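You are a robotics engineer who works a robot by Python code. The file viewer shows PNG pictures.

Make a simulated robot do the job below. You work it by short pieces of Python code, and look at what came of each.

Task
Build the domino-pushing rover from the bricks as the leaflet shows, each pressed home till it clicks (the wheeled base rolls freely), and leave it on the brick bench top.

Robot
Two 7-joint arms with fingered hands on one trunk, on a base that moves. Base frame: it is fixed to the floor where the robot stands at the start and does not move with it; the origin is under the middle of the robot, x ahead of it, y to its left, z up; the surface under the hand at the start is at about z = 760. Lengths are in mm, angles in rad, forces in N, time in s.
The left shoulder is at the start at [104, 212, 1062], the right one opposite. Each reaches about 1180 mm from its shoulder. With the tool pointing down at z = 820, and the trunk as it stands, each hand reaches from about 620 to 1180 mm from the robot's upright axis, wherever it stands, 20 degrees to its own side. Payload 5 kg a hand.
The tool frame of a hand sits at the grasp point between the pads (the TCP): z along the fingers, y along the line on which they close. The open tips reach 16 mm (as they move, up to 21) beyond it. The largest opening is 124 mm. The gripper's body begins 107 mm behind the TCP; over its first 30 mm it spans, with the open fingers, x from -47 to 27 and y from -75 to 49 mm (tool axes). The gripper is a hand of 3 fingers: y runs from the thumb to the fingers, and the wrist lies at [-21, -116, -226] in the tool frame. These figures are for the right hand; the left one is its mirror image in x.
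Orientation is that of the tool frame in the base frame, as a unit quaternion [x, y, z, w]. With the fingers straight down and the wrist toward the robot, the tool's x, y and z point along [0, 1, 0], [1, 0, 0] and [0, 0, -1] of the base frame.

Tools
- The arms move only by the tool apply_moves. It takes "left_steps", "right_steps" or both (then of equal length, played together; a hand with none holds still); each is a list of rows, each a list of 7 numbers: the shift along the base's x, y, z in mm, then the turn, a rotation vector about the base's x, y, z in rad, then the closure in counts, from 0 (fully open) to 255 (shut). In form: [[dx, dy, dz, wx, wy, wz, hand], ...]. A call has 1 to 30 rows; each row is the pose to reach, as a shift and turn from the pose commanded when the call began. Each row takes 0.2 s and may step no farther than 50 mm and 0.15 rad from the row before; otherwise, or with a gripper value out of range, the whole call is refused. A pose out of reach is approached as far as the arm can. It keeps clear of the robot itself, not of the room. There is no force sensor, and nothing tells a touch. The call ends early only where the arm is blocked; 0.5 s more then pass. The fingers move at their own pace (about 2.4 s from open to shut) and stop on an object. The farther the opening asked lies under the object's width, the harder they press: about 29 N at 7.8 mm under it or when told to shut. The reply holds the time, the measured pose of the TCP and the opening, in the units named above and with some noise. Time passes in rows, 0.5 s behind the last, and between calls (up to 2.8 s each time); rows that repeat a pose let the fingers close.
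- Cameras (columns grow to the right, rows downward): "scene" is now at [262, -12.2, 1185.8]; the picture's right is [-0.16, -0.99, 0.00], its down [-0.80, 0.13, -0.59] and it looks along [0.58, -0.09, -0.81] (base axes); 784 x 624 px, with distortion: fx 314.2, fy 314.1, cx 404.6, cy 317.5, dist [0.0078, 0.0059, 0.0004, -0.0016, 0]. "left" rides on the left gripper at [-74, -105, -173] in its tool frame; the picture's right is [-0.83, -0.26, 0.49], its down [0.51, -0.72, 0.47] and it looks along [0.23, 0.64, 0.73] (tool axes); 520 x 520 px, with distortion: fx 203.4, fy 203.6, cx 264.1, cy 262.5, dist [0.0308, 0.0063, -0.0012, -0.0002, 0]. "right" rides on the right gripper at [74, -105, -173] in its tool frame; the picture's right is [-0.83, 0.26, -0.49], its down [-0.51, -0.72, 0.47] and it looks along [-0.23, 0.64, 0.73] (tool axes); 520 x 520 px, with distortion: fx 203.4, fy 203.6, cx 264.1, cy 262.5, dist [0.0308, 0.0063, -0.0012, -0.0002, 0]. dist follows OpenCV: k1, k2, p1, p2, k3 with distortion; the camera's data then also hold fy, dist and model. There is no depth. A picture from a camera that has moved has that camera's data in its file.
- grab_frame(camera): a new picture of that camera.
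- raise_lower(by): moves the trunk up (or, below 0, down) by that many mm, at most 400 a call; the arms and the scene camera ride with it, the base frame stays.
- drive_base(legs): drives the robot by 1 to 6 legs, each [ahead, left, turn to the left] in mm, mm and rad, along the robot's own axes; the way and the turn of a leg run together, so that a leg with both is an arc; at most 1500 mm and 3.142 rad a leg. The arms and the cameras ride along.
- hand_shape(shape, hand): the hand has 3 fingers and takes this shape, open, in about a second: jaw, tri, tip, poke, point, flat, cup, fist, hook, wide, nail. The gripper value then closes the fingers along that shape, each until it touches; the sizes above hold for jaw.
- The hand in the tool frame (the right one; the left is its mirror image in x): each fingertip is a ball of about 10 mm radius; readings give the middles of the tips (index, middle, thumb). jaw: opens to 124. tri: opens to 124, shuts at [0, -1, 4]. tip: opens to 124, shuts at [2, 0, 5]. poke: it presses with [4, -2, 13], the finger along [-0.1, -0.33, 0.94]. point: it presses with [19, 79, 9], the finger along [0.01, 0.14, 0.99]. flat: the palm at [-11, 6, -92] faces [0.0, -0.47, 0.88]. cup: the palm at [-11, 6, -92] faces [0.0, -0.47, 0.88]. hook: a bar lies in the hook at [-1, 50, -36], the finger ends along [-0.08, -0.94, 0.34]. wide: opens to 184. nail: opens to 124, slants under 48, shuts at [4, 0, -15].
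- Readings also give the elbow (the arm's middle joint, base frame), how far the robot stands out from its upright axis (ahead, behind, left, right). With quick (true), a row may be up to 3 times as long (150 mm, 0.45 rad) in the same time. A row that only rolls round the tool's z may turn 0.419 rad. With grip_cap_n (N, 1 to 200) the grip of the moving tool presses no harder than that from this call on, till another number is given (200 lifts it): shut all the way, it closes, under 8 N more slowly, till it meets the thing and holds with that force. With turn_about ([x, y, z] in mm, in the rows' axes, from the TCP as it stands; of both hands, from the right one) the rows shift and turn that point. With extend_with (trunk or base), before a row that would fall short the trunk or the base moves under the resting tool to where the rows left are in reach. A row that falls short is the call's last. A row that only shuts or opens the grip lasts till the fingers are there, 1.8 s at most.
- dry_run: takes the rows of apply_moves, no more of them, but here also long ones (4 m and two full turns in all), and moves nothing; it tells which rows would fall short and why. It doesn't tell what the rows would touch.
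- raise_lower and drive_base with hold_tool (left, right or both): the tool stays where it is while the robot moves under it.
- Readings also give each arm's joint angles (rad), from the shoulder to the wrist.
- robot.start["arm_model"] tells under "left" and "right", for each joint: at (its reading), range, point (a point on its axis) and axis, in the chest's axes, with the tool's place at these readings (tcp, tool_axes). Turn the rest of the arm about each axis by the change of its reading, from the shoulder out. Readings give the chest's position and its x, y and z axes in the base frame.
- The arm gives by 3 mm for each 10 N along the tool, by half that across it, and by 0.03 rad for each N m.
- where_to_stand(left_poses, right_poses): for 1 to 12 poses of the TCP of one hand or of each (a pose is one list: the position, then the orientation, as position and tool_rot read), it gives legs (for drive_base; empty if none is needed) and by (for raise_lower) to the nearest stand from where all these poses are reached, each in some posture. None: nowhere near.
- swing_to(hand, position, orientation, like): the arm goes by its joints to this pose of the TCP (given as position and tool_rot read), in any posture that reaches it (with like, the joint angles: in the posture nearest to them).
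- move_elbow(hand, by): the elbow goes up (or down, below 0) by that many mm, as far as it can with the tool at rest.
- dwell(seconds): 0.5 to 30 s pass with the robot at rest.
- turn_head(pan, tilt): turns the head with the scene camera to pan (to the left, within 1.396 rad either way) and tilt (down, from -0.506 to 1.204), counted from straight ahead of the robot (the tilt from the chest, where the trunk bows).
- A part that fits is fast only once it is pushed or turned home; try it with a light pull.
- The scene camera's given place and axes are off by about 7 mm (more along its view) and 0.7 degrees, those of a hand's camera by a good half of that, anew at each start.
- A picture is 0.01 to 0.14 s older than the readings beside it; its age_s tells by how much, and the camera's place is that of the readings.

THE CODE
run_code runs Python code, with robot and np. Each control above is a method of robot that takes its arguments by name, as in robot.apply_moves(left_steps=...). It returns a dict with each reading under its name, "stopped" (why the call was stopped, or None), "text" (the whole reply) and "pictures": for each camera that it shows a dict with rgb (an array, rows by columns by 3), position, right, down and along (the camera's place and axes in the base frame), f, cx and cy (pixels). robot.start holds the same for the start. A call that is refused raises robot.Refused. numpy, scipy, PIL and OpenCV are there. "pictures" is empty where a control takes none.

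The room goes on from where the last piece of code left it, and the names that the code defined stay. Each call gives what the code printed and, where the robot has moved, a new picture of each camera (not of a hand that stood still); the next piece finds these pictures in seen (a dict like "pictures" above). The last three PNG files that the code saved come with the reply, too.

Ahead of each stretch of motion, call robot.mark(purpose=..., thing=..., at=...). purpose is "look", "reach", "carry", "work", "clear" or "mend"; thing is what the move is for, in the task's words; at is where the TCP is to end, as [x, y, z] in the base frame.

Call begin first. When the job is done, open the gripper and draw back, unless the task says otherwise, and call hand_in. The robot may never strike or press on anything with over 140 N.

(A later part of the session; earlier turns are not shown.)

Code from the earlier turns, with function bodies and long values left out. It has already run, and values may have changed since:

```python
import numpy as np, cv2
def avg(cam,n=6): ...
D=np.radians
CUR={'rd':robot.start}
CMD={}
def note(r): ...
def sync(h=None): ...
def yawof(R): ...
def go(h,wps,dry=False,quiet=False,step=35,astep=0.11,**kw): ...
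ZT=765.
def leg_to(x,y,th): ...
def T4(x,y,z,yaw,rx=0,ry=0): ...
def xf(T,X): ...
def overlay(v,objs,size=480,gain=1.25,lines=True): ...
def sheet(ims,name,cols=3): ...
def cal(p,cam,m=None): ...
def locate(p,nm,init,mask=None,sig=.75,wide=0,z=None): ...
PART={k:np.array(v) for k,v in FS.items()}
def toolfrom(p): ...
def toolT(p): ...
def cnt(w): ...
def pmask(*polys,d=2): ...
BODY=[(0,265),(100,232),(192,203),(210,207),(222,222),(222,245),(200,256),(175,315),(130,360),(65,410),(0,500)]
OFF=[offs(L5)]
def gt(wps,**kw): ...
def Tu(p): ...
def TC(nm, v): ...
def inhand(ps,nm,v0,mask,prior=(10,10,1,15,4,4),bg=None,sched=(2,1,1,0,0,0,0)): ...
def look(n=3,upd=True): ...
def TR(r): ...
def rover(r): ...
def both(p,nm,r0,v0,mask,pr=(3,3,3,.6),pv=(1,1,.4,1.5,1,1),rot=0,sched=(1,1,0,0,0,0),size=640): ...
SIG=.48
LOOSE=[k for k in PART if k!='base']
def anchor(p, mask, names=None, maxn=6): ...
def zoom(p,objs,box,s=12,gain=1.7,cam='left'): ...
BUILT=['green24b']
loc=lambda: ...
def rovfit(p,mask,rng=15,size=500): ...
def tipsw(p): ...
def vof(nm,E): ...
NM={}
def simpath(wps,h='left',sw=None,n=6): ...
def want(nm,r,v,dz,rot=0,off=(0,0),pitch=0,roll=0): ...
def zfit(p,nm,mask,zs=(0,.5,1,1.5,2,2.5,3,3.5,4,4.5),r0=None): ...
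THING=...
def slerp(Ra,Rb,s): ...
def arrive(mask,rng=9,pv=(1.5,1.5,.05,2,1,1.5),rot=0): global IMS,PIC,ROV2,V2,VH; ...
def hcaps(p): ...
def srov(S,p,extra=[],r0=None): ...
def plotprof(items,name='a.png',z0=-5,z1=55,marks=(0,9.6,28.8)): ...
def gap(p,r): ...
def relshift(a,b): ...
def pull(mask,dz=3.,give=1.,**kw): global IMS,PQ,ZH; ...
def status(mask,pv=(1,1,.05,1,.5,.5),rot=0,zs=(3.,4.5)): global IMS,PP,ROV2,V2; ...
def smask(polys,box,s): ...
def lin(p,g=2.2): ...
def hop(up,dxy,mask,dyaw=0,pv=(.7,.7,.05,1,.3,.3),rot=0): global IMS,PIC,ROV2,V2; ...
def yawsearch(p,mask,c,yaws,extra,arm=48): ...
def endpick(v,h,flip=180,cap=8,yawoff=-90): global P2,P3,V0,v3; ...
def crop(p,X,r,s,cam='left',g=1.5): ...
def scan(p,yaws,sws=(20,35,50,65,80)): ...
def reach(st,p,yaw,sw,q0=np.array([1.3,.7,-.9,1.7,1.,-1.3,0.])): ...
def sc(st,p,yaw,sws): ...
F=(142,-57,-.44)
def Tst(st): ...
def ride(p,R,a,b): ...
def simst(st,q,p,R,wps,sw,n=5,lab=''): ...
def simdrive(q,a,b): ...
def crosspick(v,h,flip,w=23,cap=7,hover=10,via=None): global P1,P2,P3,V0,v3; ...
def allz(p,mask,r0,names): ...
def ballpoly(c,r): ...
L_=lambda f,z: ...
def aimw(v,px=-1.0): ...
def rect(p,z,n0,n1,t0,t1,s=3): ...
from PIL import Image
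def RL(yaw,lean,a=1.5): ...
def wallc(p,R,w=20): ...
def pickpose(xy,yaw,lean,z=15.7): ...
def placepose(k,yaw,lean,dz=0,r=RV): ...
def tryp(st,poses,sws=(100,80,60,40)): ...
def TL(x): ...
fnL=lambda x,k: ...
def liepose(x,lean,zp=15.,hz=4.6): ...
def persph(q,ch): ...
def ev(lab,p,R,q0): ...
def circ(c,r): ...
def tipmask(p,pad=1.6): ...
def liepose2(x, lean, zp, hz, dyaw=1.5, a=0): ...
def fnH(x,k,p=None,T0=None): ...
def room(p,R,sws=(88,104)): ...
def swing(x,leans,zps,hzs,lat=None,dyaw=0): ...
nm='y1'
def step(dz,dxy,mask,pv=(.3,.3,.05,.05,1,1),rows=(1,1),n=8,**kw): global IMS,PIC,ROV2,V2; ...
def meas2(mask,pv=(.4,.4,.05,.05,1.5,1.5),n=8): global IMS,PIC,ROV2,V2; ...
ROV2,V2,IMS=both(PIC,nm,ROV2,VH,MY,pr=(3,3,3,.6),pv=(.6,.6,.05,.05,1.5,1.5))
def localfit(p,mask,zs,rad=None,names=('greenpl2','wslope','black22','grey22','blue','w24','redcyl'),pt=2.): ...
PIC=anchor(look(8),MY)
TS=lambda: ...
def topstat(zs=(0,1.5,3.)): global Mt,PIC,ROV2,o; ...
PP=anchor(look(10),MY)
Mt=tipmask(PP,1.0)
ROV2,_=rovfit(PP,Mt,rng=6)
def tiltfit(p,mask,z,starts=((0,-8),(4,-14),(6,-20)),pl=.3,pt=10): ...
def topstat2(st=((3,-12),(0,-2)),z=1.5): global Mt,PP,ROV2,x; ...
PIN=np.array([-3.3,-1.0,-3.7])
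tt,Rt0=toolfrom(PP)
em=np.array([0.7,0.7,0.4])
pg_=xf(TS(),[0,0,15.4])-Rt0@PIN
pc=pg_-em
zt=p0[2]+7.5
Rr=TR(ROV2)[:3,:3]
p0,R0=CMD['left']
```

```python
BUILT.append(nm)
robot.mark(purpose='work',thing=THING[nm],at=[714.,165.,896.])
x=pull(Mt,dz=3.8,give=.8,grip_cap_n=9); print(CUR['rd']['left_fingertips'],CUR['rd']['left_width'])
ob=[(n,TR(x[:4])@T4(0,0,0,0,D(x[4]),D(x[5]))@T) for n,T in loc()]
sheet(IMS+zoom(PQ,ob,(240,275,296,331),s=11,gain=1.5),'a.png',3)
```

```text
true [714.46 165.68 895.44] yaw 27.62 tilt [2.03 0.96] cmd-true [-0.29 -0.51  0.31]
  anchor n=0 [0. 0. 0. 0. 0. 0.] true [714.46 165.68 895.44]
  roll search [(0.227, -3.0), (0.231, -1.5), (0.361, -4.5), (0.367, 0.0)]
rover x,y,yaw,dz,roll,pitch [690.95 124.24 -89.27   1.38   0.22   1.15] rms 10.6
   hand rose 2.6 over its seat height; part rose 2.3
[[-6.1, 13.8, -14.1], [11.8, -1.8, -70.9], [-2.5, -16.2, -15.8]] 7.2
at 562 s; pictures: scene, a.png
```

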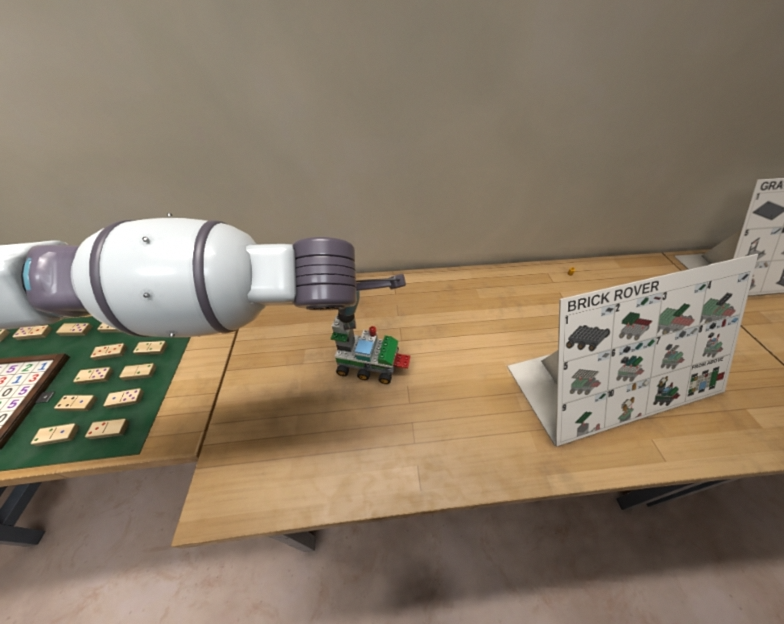

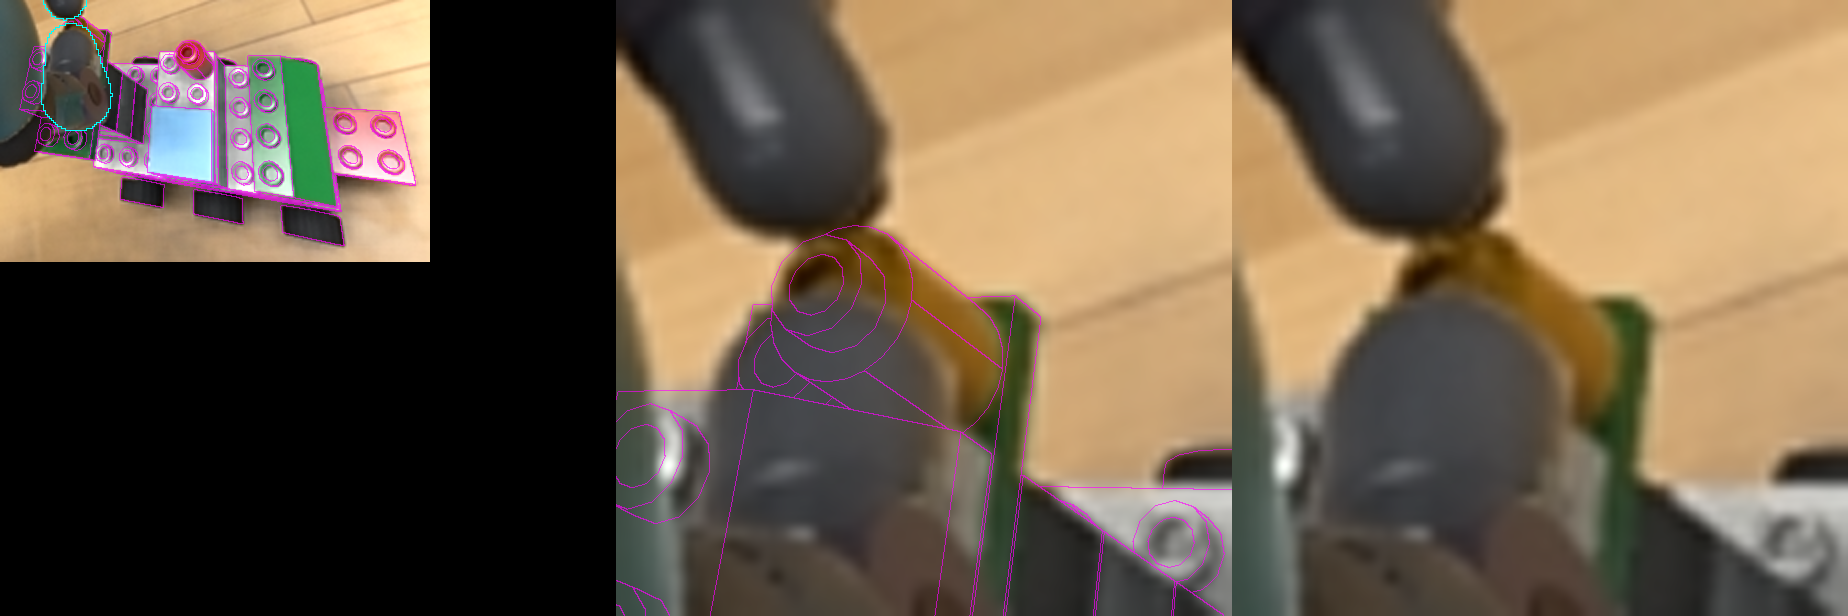

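```python
rd=CUR['rd']; q=np.array(rd['left_joint angles']); p0,R0=CMD['left']; Gc=tuple(rd['robot x, y, heading']); RV=np.array([691.2,122,-89.3,0])
PIN=np.array([-2.9,-1.0,-3.7])
pk2,Rk2=pickpose(PART['y2'],-60,2,15.2); print(np.round(wallc(pk2,Rk2)))
for yaw in (-70,-80,-90):
    pl2,Rl2=placepose('y2',yaw,0,0,RV); print(yaw,[ (o[0],o[1],o[2]) if o else None for o in tryp(F,[(pl2,Rl2),(pl2+[0,0,35],Rl2)])])
Ru=RL(-25,0); pu=np.array([745,190,945.])
for s_ in (80,100):
    q1,_,_=simst(Gc,q,p0,R0,[(p0+[0,0,25],None),(pu,Ru)],s_); simdrive(q1,Gc,F); pg,Rg=ride(pu,Ru,Gc,F); print(pg,yawof(Rg))
    pl2,Rl2=placepose('y2',-82,0,0,RV)
    simst(F,q1,pg,Rg,[(np.r_[1030,-270,880],Rk2),(pk2+[-10,4,45],Rk2),(pk2,Rk2),(pk2+[-14,8,30],Rk2),(np.r_[980,-200,800],Rk2),(np.r_[800,20,880],slerp(Rk2,Rl2,.7)),(pl2+[0,-10,35],Rl2),(pl2,Rl2)],s_)
```

```text
[54. 47. 46. 38. 35. 31. 43. 12. 39. 85. 28. 38.]
-70 [(100, array([ 2.04,  1.97, -1.96,  2.36,  1.64, -0.7 , -0.56]), array([315., 249., 298.])), (100, array([ 1.93,  1.99, -1.79,  2.38,  1.72, -0.73, -0.55]), array([310., 249., 333.]))]
-80 [(100, array([ 2.02,  1.93, -1.93,  2.31,  1.8 , -0.76, -0.81]), array([313., 228., 298.])), (100, array([ 1.93,  1.95, -1.78,  2.33,  1.86, -0.8 , -0.79]), array([308., 228., 333.]))]
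-90 [(100, array([ 2.08,  1.9 , -1.97,  2.27,  1.9 , -0.87, -1.  ]), array([312., 208., 299.])), (100, array([ 1.94,  1.91, -1.77,  2.29,  1.97, -0.89, -0.99]), array([307., 208., 333.]))]
    [714. 165. 921.] True [ 1.54  0.96 -1.29  2.26  0.59 -1.72  1.65] sw 80 leaf/wall/bench/rover [258. 201. 262. 176.]
    [745. 190. 945.] True [ 1.44  1.16 -1.08  2.12  1.02 -1.05  0.54] sw 81 leaf/wall/bench/rover [284. 175. 286. 197.]
   drive: min [126. 165. 303.  27.] end [126. 170. 303. 158.]
[ 845.51 -121.75  945.  ] -50.324734544782395
    [1030. -270.  880.] True [ 1.65  0.72 -1.29  1.4   1.23 -0.88  0.05] sw 79 leaf/wall/bench/rover [100.  64. 255. 149.]
    [1120. -380.  816.] True [ 1.72  0.33 -1.39  0.71  1.49 -0.75 -0.33] sw 80 leaf/wall/bench/rover [132.  12. 214. 147.]
    [1130. -384.  771.] True [ 1.69  0.22 -1.38  0.49  1.6  -0.71 -0.51] sw 79 leaf/wall/bench/rover [116.   3. 177. 185.]
    [1116. -376.  801.] True [ 1.7   0.33 -1.4   0.72  1.49 -0.73 -0.33] sw 81 leaf/wall/bench/rover [121.   6. 183. 177.]
    [ 980. -200.  800.] True [ 1.49  0.86 -1.28  1.56  1.13 -0.78  0.1 ] sw 82 leaf/wall/bench/rover [127.  30. 192. 115.]
    [800.  20. 880.] True [ 0.52  1.29 -0.24  2.11  1.46 -0.92 -0.37] sw 82 leaf/wall/bench/rover [137. 104. 201.  79.]
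    [670. 151. 928.] True [-0.52  1.08  0.89  2.34  1.71 -1.12 -0.72] sw 80 leaf/wall/bench/rover [205. 172. 255. 142.]
    [670. 161. 893.] True [-0.54  1.06  0.83  2.3   1.68 -1.08 -0.78] sw 82 leaf/wall/bench/rover [301. 224. 261. 175.]
    [714. 165. 921.] True [ 2.06  0.96 -1.9   2.26  0.73 -1.53  1.9 ] sw 100 leaf/wall/bench/rover [258. 201. 304. 176.]
    [745. 190. 945.] True [ 2.21  1.17 -1.99  2.12  1.05 -0.77  0.75] sw 101 leaf/wall/bench/rover [284. 175. 330. 197.]
   drive: min [126. 163. 351.  27.] end [126. 163. 351. 191.]
[ 845.51 -121.75  945.  ] -50.324734544782395
    [1030. -270.  880.] True [ 1.97  0.73 -1.81  1.4   1.46 -0.63  0.13] sw 101 leaf/wall/bench/rover [100.  64. 286. 202.]
    [1120. -380.  816.] True [ 1.84  0.33 -1.76  0.71  1.83 -0.62 -0.35] sw 100 leaf/wall/bench/rover [139.  12. 222. 220.]
    [1130. -384.  771.] True [ 1.78  0.22 -1.75  0.49  1.98 -0.62 -0.55] sw 100 leaf/wall/bench/rover [121.   3. 177. 219.]
    [1116. -376.  801.] True [ 1.82  0.33 -1.76  0.72  1.82 -0.61 -0.34] sw 100 leaf/wall/bench/rover [124.   6. 183. 217.]
    [ 980. -200.  800.] True [ 1.83  0.87 -1.78  1.56  1.25 -0.55  0.24] sw 101 leaf/wall/bench/rover [127.  30. 206. 149.]
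    [800.  20. 880.] True [ 1.92  1.48 -1.82  2.11  1.59 -0.63 -0.35] sw 101 leaf/wall/bench/rover [137.  92. 222. 128.]
    [670. 151. 928.] True [ 1.95  1.92 -1.79  2.34  1.86 -0.81 -0.8 ] sw 99 leaf/wall/bench/rover [205. 172. 295. 155.]
    [670. 161. 893.] True [ 2.04  1.93 -1.94  2.3   1.83 -0.79 -0.85] sw 100 leaf/wall/bench/rover [301. 224. 298. 175.]
at 562 s; pictures: none, as the robot has not moved
```

```python
robot.mark(purpose='clear',thing=THING[nm],at=[float(v_) for v_ in pu])
r=go('left',[(p0+[0,0,-3.3],None,None,7),(p0+[0,0,-2.8],None,cnt(21.5)),(p0+[0,0,9],None,None,9),(p0+[4,3,28],None,None,16),(pu,Ru,None,22)],quiet=True)
PR=anchor(look(6),NM[25]); Mt=tipmask(PR); ROV2,ims=rovfit(PR,Mt,rng=9); zfit(PR,nm,Mt,zs=(-1,-.5,0,.5,1,1.5,2,3)); sheet(ims,'a.png',1)
rd=CUR['rd']; simdrive(np.array(rd['left_joint angles']),tuple(rd['robot x, y, heading']),F)
```

```text
true [745.37 190.8  944.43] yaw -24.65 tilt [ 1.54 -0.45] cmd-true [-0.37 -0.8   0.57]
  anchor n=0 [0. 0. 0. 0. 0. 0.] true [745.37 190.8  944.43]
  roll search [(0.266, 0.0), (0.355, -3.0), (0.459, 3.0), (0.513, -6.0)]
rover [692.07 122.35 -89.12   0.06] rms 10.7
   zfit [0.33 0.3  0.3  0.32 0.37 0.41 0.45 0.51] -> -0.17
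   drive: min [129. 164. 321.  18.] end [129. 166. 321. 176.]
at 567 s; pictures: scene, left, a.png
```

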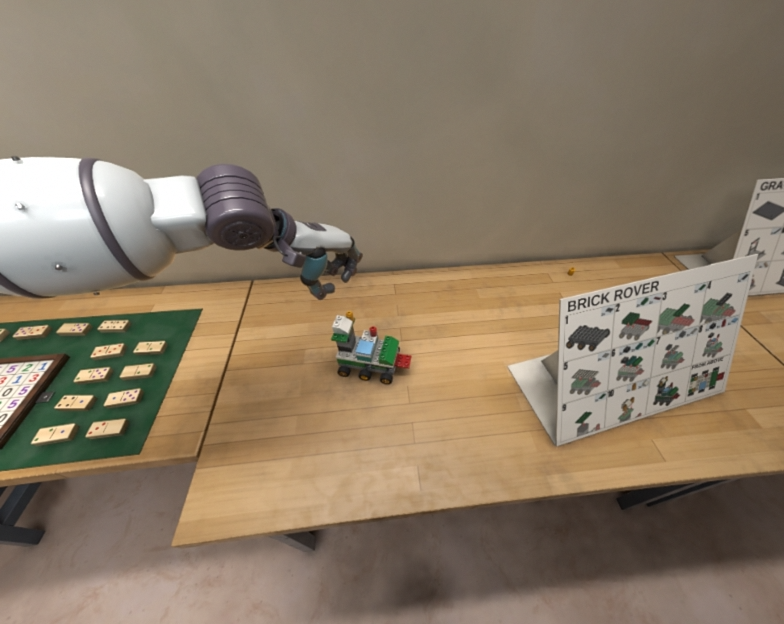

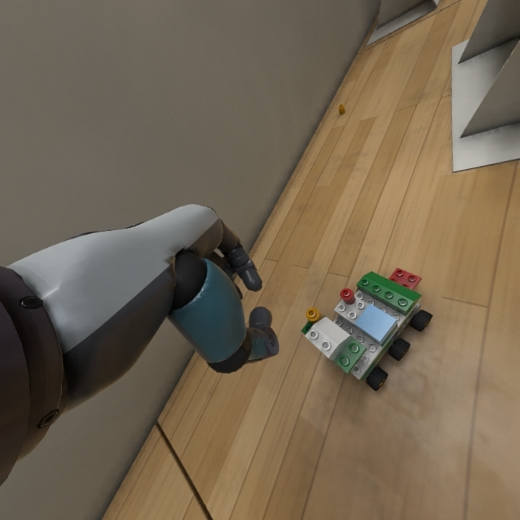

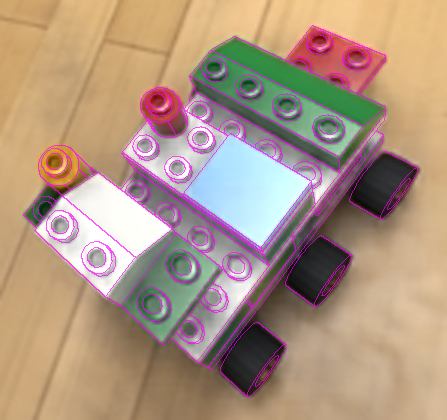

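```python
nm='y2'
robot.mark(purpose='reach',thing=THING[nm],at=[float(v_) for v_ in pk2])
r=robot.drive_base(legs=[leg_to(*F)]); note(r); sync(); print(r['stopped'],CUR['rd']['robot x, y, heading'],CMD['left'][0])
PD=look(4); pg,Rg=toolfrom(PD); Mt=tipmask(PD)
v1,sd,vw,ob=locate(cal(PD,'left'),nm,np.array(PART[nm],float),mask=Mt,sig=SIG); print(v1,sd); ims=[overlay(vw,ob,400,1.3)]
pk2,Rk2=pickpose(v1,-60,2,15.2); hov=pk2+[0,0,17]
W=[(np.r_[1010,-262,885],Rk2,None,36),(hov+[-14,6,28],Rk2,None,32),(hov,Rk2,None,14)]
simpath(W+[(pk2,Rk2)])
r=gt(W+[(pk2,Rk2,None)],dry=True); print(r['text'][:40]); sheet(ims,'a.png',1)
```

```text
None [145.6, -63.1, -0.432] [ 848.6 -117.8  945.3]
  true [ 847.62 -118.3   945.02] yaw -50.30 tilt [ 1.13 -1.04] cmd-true [0.98 0.5  0.28]
[1126.88 -385.2    30.47] [0.28 0.26 1.97]
  sim [1010. -262.  885.] True [ 1.77  0.78 -1.51  1.48  1.28 -0.78  0.14] sw 88 leaf/wall/bench/rover [ 99.  78. 277. 177.]
  sim [1116.05 -378.63  815.51] True [ 1.77  0.35 -1.58  0.74  1.64 -0.68 -0.31] sw 90 leaf/wall/bench/rover [130.  15. 222. 184.]
  sim [1130.05 -384.63  787.51] True [ 1.74  0.25 -1.57  0.54  1.76 -0.67 -0.48] sw 90 leaf/wall/bench/rover [124.   4. 194. 204.]
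  sim [1130.05 -384.63  770.51] True [ 1.72  0.22 -1.55  0.48  1.78 -0.66 -0.54] sw 88 leaf/wall/bench/rover [118.   4. 177. 213.]
17 every row is in reach
left fingertips at the last pose, as now bent (base frame): [[1135.0, -405.0, 785.0], [1136.0, -375.0, 828.0], [1115.0, -367.0, 786.0]]
every row is in reach
left fingertips at
at 569 s; pictures: scene, right, left, a.png
```

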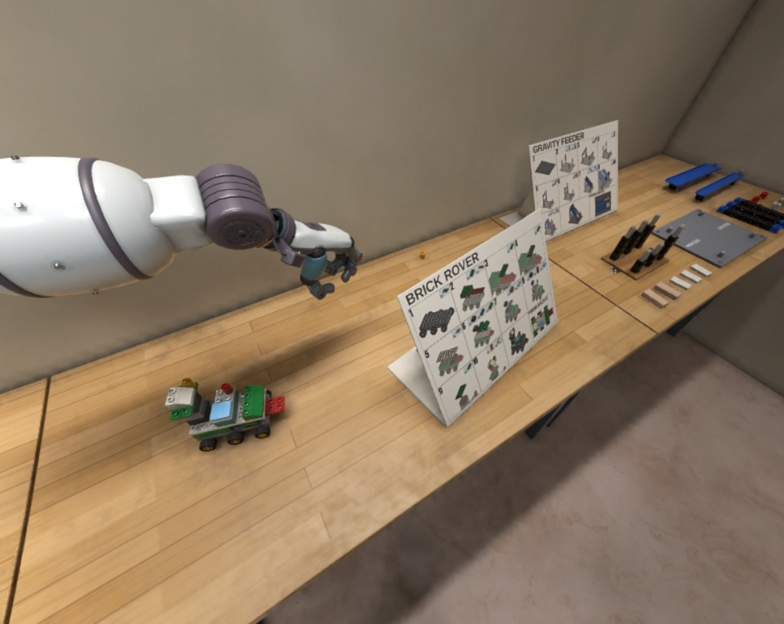

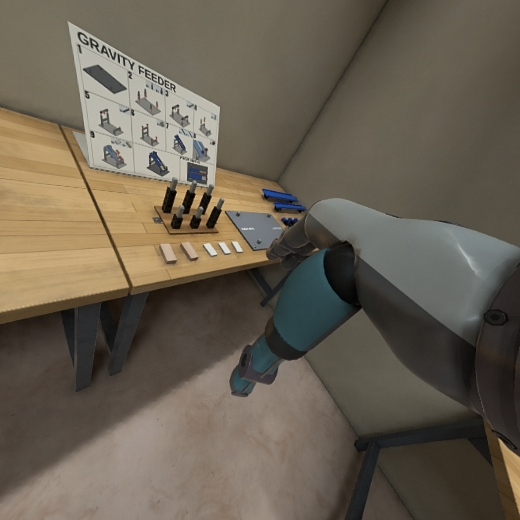

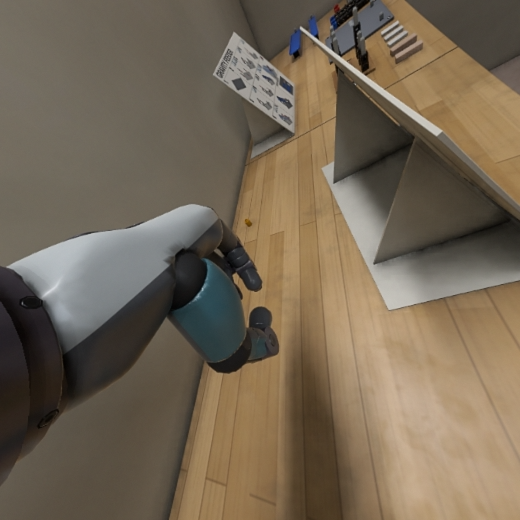

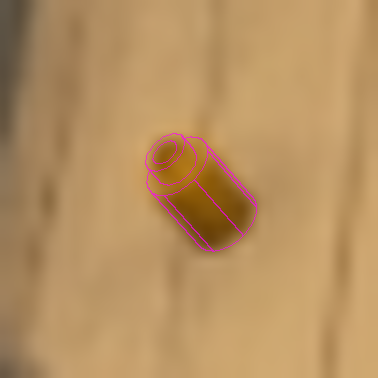

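```python
r=gt(W); print(r['stopped'])
P1=look(8); Mt=tipmask(P1)
v2,sd,vw,ob=locate(cal(P1,'left'),nm,v1,mask=Mt,sig=SIG); print(v2,sd)
print(xf(np.linalg.inv(T4(v2[0],v2[1],ZT,D(-60))),tipsw(P1)))
sheet([overlay(vw,ob,450,1.3),overlay(vw,ob,450,1.3,lines=False)],'a.png',2)
```

```text
left t 572.6 pos [1130.2 -385.   787.8] err [-0.83 -0.87  0.02] yaw -60.0 rerr(deg) [ 0.19 -0.18 -0.15] w 21.5 q [ 1.69  0.25 -1.36  0.54  1.55 -0.72 -0.47] elb [737.3, -13.1, 1112.5] tips [[-4.6, 20.7, -14.2], [12.2, -4.2, -57.1], [-2.7, -21.8, -15.8]]
None
  true [1130.1  -385.23  787.75] yaw -60.01 tilt [ 2.59 -0.22] cmd-true [0.93 1.1  0.04]
[1126.53 -385.07   35.11] [0.14 0.17 3.58]
[[ 22.26  -2.11  43.42]
 [-20.27  -0.27  43.99]]
at 573 s; pictures: scene, left, a.png
```

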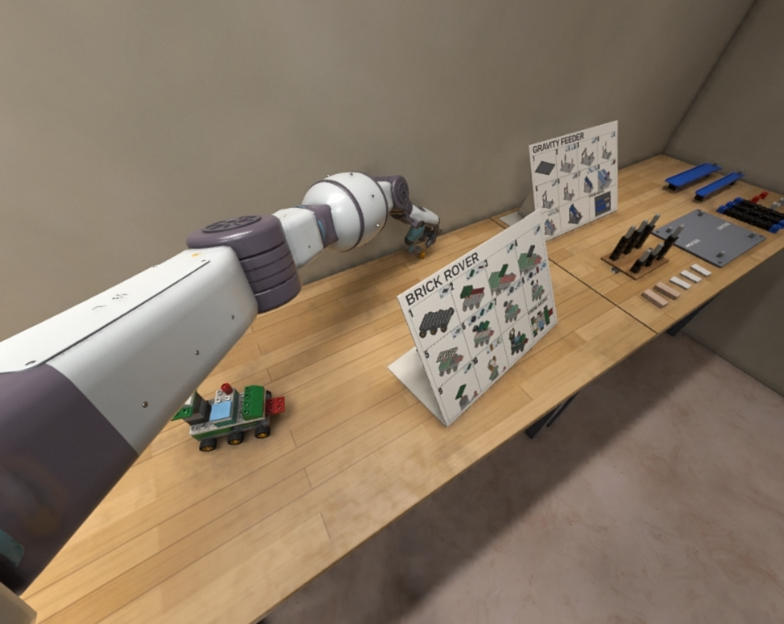

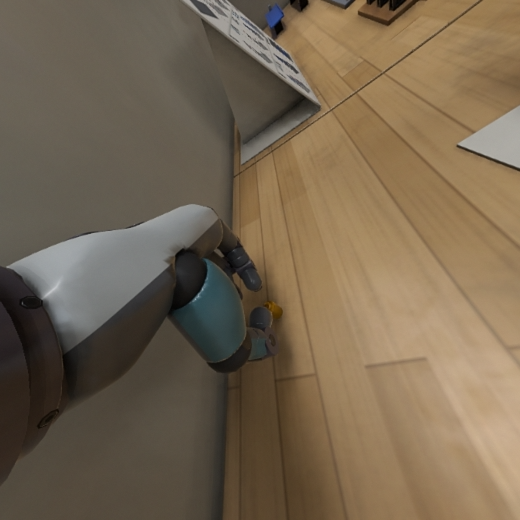

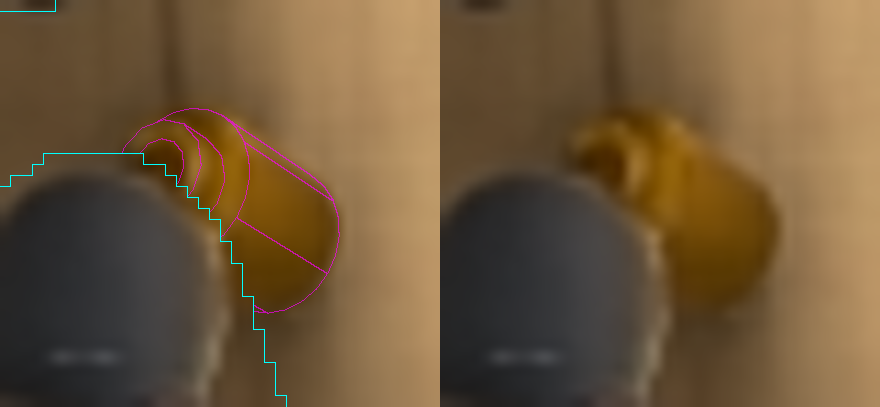

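```python
pk2,Rk2=pickpose(v2,-60,1.5,15.2)
r=gt([(pk2,Rk2,None,6)],quiet=True); print(r['stopped'])
P2=look(8); Mt=tipmask(P2)
v3,sd,vw,ob=locate(cal(P2,'left'),nm,v2,mask=Mt,sig=SIG); print(v3,sd)
print(xf(np.linalg.inv(T4(v3[0],v3[1],ZT,D(-60))),tipsw(P2)), xf(np.linalg.inv(toolT(P2)),np.r_[v3[:2],ZT+15.2]))
sheet(zoom(P2,ob,(240,270,295,335),s=8,gain=1.5),'a.png',2)
```

```text
None
  true [1129.74 -384.45  770.7 ] yaw -60.01 tilt [ 2.03 -0.54] cmd-true [ 0.86  1.03 -0.18]
[1127.16 -385.86   35.69] [0.14 0.16 2.29]
[[ 20.4   -2.03  26.43]
 [-22.13  -0.17  26.98]] [-2.85  0.02 -3.45]
at 574 s; pictures: scene, left, a.png
```

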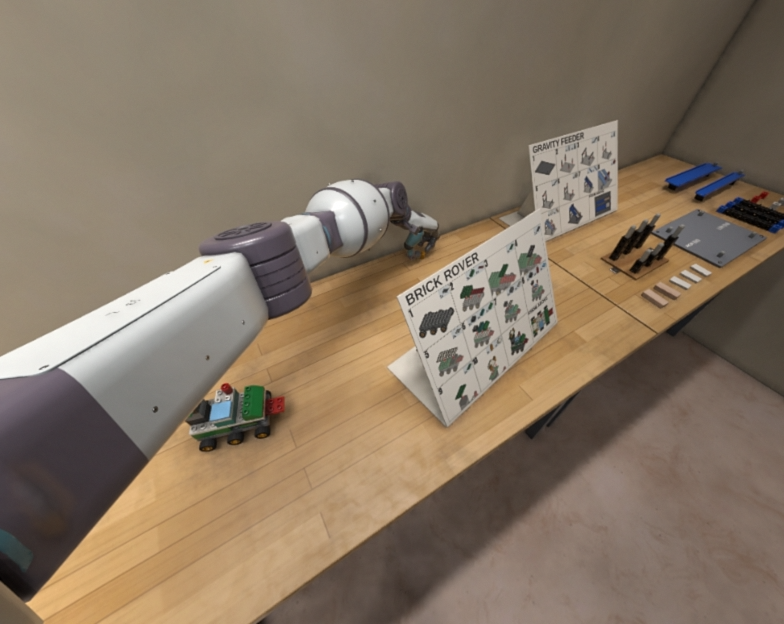

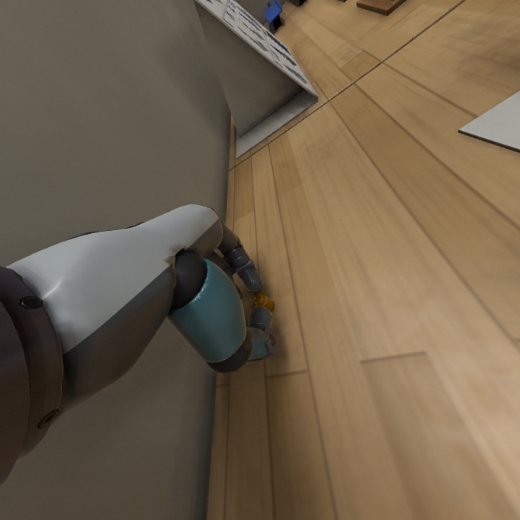

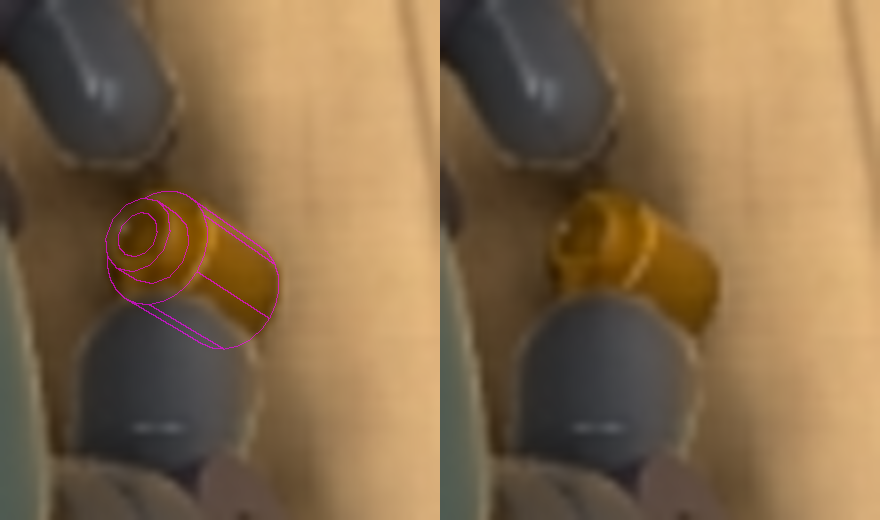

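```python
p0,R0=CMD['left']
r=go('left',[(p0+R0[:,1]*.7,None,255),(None,None,None),(None,None,None)],grip_cap_n=4.5)
P3=look(8); Mt=tipmask(P3,1.2)
v3,sd,vw,ob=locate(cal(P3,'left'),nm,v3,mask=Mt,sig=SIG); print(v3,sd)
print(xf(np.linalg.inv(T4(v3[0],v3[1],ZT,D(-60))),tipsw(P3)))
V0=vof(nm,np.linalg.inv(Tu(P3))@T4(v3[0],v3[1],ZT,D(-60-7))); print('V0',V0)
ims=zoom(P3,ob,(245,275,295,330),s=9,gain=1.6)
p0,R0=CMD['left']
robot.mark(purpose='carry',thing=THING[nm],at=[670.,161.,893.])
r=go('left',[(p0+[-2,0,15],None,None,5),(None,None,None),(None,None,None)])
P4=look(8); M4=tipmask(P4,1.2)
ims+=zoom(P4,[(nm,Tu(P4)@TC(nm,V0))],(245,275,295,330),s=9,gain=1.6)
out=inhand([P4],nm,V0,M4,prior=(2,2,.05,.05,6,6))
sheet(ims,'a.png',4)
```

```text
left t 576.0 pos [1129.4 -384.2  772. ] err [-1.55 -0.18  1.47] yaw -60.0 rerr(deg) [ 0.09 -0.01 -0.18] w 6.1 q [ 1.67  0.21 -1.32  0.46  1.58 -0.72 -0.55] elb [729.6, -28.1, 1102.8] tips [[-5.5, 11.9, -14.1], [11.8, -4.9, -65.7], [-3.6, -17.0, -16.0]]
  true [1129.94 -384.43  771.53] yaw -59.99 tilt [ 1.96 -0.56] cmd-true [ 1.01  0.41 -0.99]
[1126.01 -383.31   59.18] [0.17 0.2  3.68]
[[ 14.48  -3.    26.91]
 [-14.46  -1.15  28.12]]
V0 [ -3.02  -2.92 -12.5   -7.04  -1.42   1.46]
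left t 577.3 pos [1128.1 -385.4  784.4] err [-0.85 -1.38 -1.13] yaw -60.0 rerr(deg) [ 0.09 -0.01 -0.18] w 5.6 q [ 1.68  0.24 -1.34  0.53  1.55 -0.73 -0.48] elb [735.3, -14.3, 1107.5] tips [[-5.1, 11.7, -13.6], [12.3, -3.5, -68.0], [-3.6, -17.0, -16.0]]
  true [1128.4  -385.45  784.77] yaw -60.01 tilt [ 2.01 -0.56] cmd-true [0.55 1.42 0.76]
inhand y2 [ -4.24  -3.73 -12.5   -7.04   8.41   3.18] +- [0.38 0.24 0.05 0.05 1.14 2.13] rms [10.2]
at 577 s; pictures: scene, left, a.png
```

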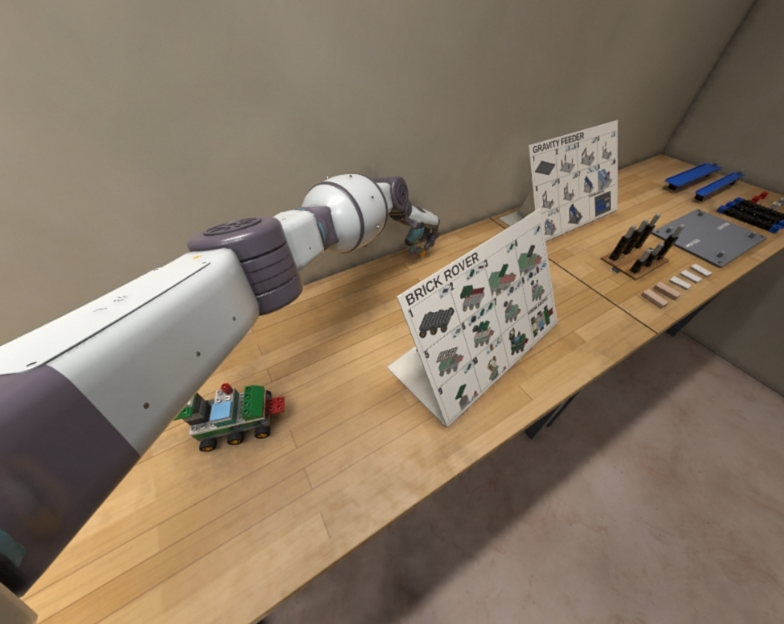

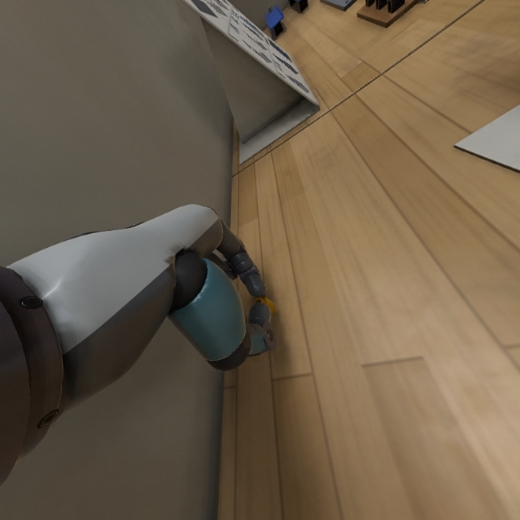

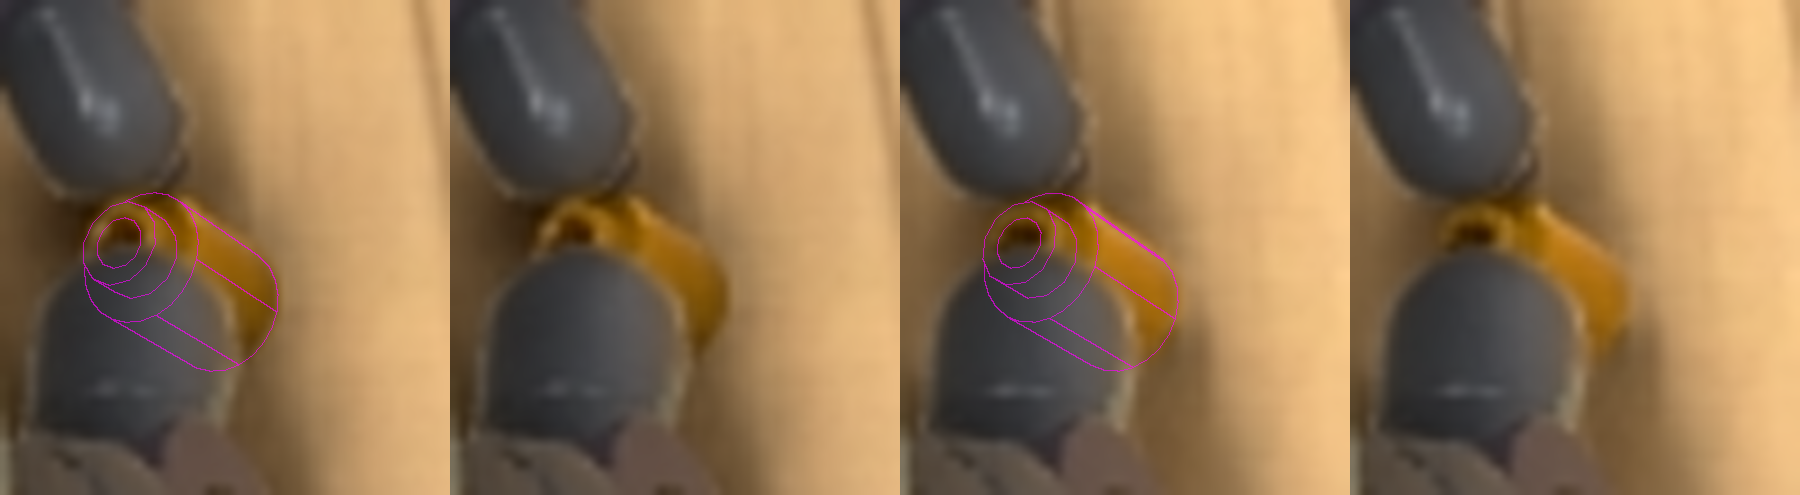

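```python
LOOSE.remove(nm); VH=V0.copy(); t0,Rs=toolfrom(P4)
ROV2=np.array([691.5,122.2,-89.2,0])
p1,R1=want(nm,ROV2,VH,15,off=(0,-2.5)); print(p1,yawof(R1))
Wa=[(t0+[-22,14,8],None,None,16),(np.r_[960,-185,798],slerp(Rs,R1,.15),None,32)]
Wb=[(np.r_[820,-40,860],slerp(Rs,R1,.45),None,32),(np.r_[700,90,925],slerp(Rs,R1,.9),None,32),(p1+[-3,-8,16],R1,None,24),(p1,R1,None,9)]
simpath(Wa+Wb+[(p1-[0,0,18],R1)]); r=gt(Wa+Wb,dry=True); print(r['text'][:40])
r=gt(Wa); print(r['stopped'])
P5=look(8)
sheet([zoom(P4,[],(245,275,295,330),s=9,gain=1.6)[1]]+zoom(P5,[(nm,Tu(P5)@TC(nm,V0))],(245,275,295,330),s=9,gain=1.6),'a.png',3)
```

```text
[667.66 159.3  908.54] -82.17547653579494
  sim [1106.4  -371.45  792.77] True [ 1.66  0.36 -1.35  0.77  1.44 -0.73 -0.3 ] sw 78 leaf/wall/bench/rover [124.   6. 192. 163.]
  sim [ 960. -185.  798.] True [ 1.38  0.89 -1.17  1.61  1.17 -0.81 -0.02] sw 79 leaf/wall/bench/rover [127.  34. 183.  94.]
  sim [820. -40. 860.] True [ 0.75  1.17 -0.49  2.08  1.24 -0.95 -0.16] sw 76 leaf/wall/bench/rover [134. 110. 189.  65.]
  sim [700.  90. 925.] True [-0.24  1.15  0.6   2.33  1.55 -1.1  -0.54] sw 77 leaf/wall/bench/rover [162. 181. 232.  97.]
  sim [664.66 151.3  924.54] True [-0.46  1.02  0.85  2.35  1.66 -1.18 -0.74] sw 76 leaf/wall/bench/rover [245. 228. 263. 189.]
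  sim [667.66 159.3  908.54] True [-0.46  1.    0.82  2.32  1.65 -1.16 -0.78] sw 77 leaf/wall/bench/rover [301. 232. 261. 189.]
  sim [667.66 159.3  890.54] True [-0.46  1.    0.78  2.31  1.63 -1.13 -0.8 ] sw 78 leaf/wall/bench/rover [310. 232. 250. 172.]
29 every row is in reach
left fingertips at the last pose, as now bent (base frame): [[662.0, 148.0, 922.0], [676.0, 167.0, 977.0], [661.0, 177.0, 924.0]]
every row is in reach
left fingertips at
left t 579.8 pos [ 958.  -185.2  798.9] err [-2.55 -1.62  0.14] yaw -63.1 rerr(deg) [-0.19 -0.11  0.09] w 5.6 q [ 1.61  0.93 -1.51  1.61  1.24 -0.65  0.08] elb [710.2, 303.7, 1136.7] tips [[-5.1, 11.7, -13.6], [12.3, -3.5, -68.0], [-3.6, -17.0, -16.0]]
None
  true [ 958.22 -184.37  798.72] yaw -63.10 tilt [ 2.   -0.98] cmd-true [2.32 0.79 0.05]
at 580 s; pictures: scene, left, a.png
```

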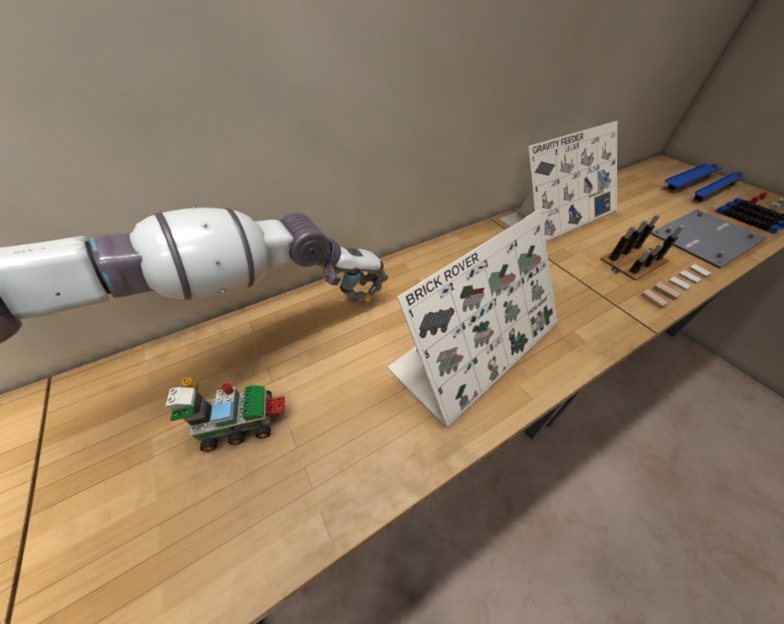

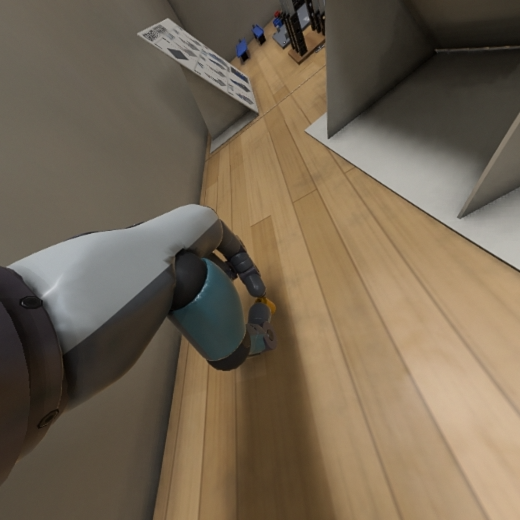

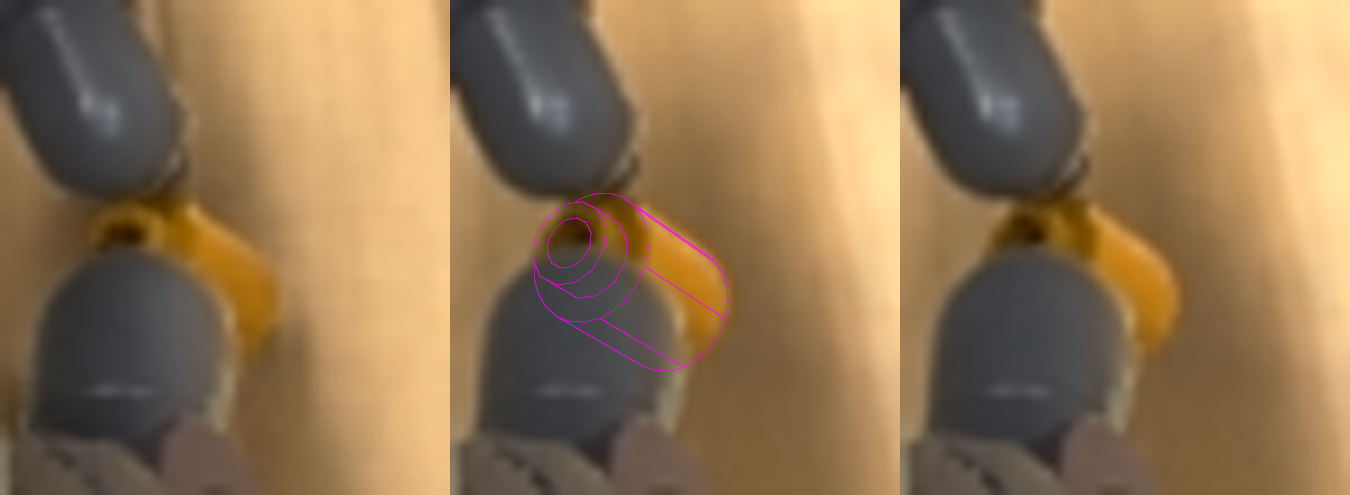

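```python
p1,R1=want(nm,ROV2,VH,15,off=(0,-3)); dp,dR=OFF[0]; d2=np.array([.5,0,0])
Wb=[(np.r_[820,-40,860],slerp(Rs,R1,.45),None,32),(np.r_[700,90,925],slerp(Rs,R1,.9),None,32),(p1+[-3,-8,16],R1,None,24),(p1,R1,None,9)]
r=go('left',[(w[0]+d2,dR@w[1])+w[2:] for w in Wb]); print(r['stopped'])
MY=M4|tipmask(P5,1.2)
arrive(MY,pv=(.7,.7,.05,.05,2,2))
rr,vv,ii=both(PIC,nm,ROV2,V2,MY,pr=(3,3,3,.6),pv=(2,2,2,.05,4,4))
sheet(zoom(PIC,rover(ROV2)+[(nm,Tu(PIC)@TC(nm,V2))],(245,275,305,335),s=10,gain=1.4),'b.png',2)
```

```text
left t 584.0 pos [666.8 159.7 908. ] err [-0.86  0.4  -0.54] yaw -82.4 rerr(deg) [-0.04  0.37 -0.23] w 6.6 q [ 1.62  1.92 -1.6   2.32  1.93 -0.66 -0.91] elb [379.2, 571.4, 1302.9] tips [[-6.3, 11.2, -13.6], [11.6, -3.7, -64.4], [-3.6, -17.0, -16.0]]
None
  true [667.19 159.28 908.34] yaw -82.45 tilt [ 1.16 -1.06] cmd-true [0.47 0.01 0.2 ]
  anchor n=0 [0. 0. 0. 0. 0. 0.] true [667.19 159.28 908.34]
  roll search [(0.182, 0.0), (0.22, -3.0), (0.281, -6.0), (0.318, 3.0)]
rover [692.77 122.36 -89.33  -0.22] +- [0.05 0.05 0.04 0.09] hand [ -3.32  -2.19 -12.5   -7.04   1.91   3.12] +- [0.17 0.08 0.05 0.05 0.51 0.98] rms 9.0
  REL(x,y,z,yaw,rx,ry) [-0.58 -3.22 15.07 -0.1   2.67  2.26]
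rover [692.78 122.36 -89.33  -0.22] +- [0.05 0.05 0.04 0.09] hand [ -3.74  -2.25 -12.18  -7.04   2.02   4.69] +- [0.23 0.23 0.49 0.05 0.61 1.23] rms 8.9
  REL(x,y,z,yaw,rx,ry) [-1.25 -3.35 15.39 -0.09  2.59  3.83]
at 584 s; pictures: scene, left, a.png, b.png
```

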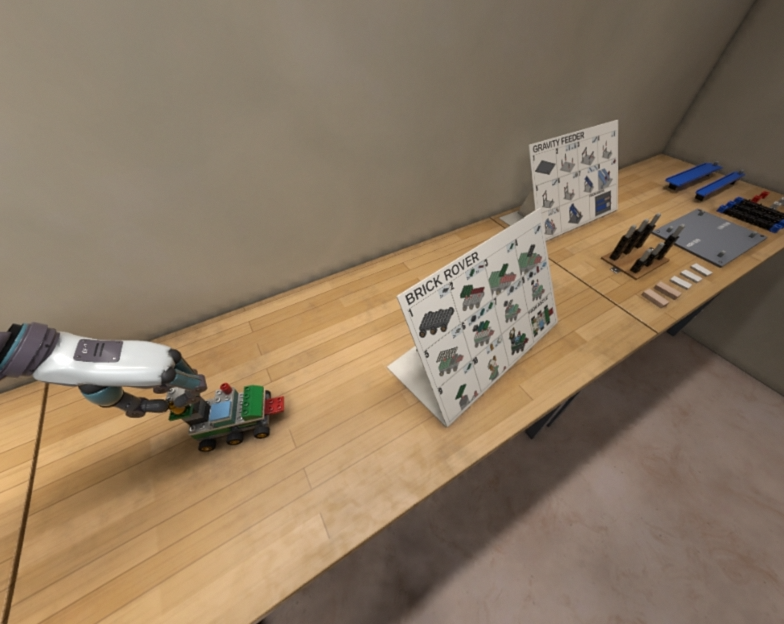

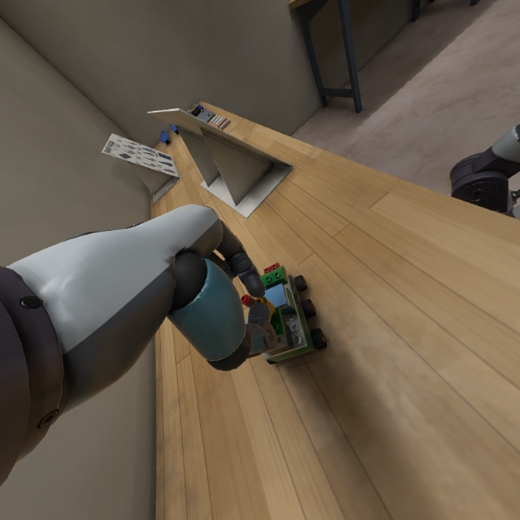

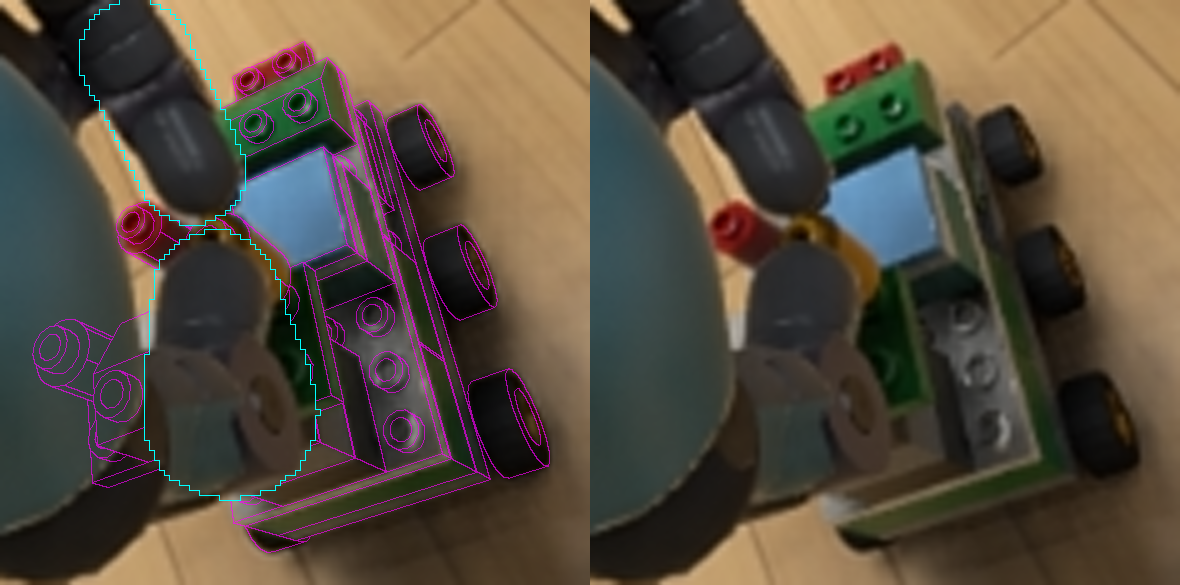

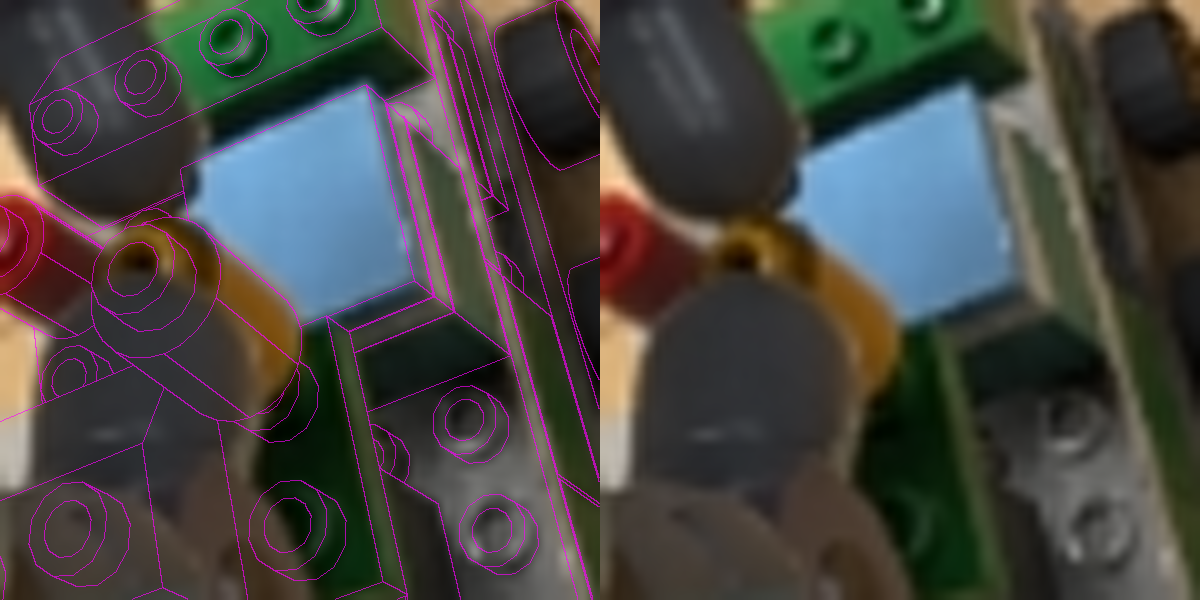

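```python
PIC=anchor(look(16),MY)
def tightmask(p,pad=1.0):
    M=tipmask(p,pad); Mb=pmask(BODY).astype(np.uint8)
    # thumb outline taken from the picture itself
    return M
im=np.clip(np.asarray(PIC['rgb'],np.float32)[280:340,240:295]*2.2,0,255).astype(np.uint8); a=cv2.resize(im,None,fx=14,fy=14,interpolation=cv2.INTER_CUBIC)
for u in range(240,295,5): cv2.putText(a,str(u),((u-240)*14,12),0,.4,(255,255,0)); cv2.line(a,((u-240)*14+7,14),((u-240)*14+7,24),(255,255,0))
for u in range(280,340,5): cv2.putText(a,str(u),(0,(u-280)*14+11),0,.4,(255,255,0))
M=tipmask(PIC,.6); mm=cv2.resize(M[280:340,240:295],None,fx=14,fy=14,interpolation=cv2.INTER_NEAREST); e=cv2.morphologyEx(mm,cv2.MORPH_GRADIENT,np.ones((2,2),np.uint8))>0; a[e]=(0,255,255)
Image.fromarray(a).save('a.png')
S=avg('scene',16); im=np.clip(np.asarray(S['rgb'],np.float32)[370:440,150:230]*1.5,0,255).astype(np.uint8); Image.fromarray(cv2.resize(im,None,fx=11,fy=11,interpolation=cv2.INTER_CUBIC)).save('b.png')
```

```text
true [667.19 159.28 908.34] yaw -82.45 tilt [ 1.16 -1.06] cmd-true [0.47 0.01 0.2 ]
  anchor n=0 [0. 0. 0. 0. 0. 0.] true [667.19 159.28 908.34]
at 584 s; pictures: a.png, b.png
```

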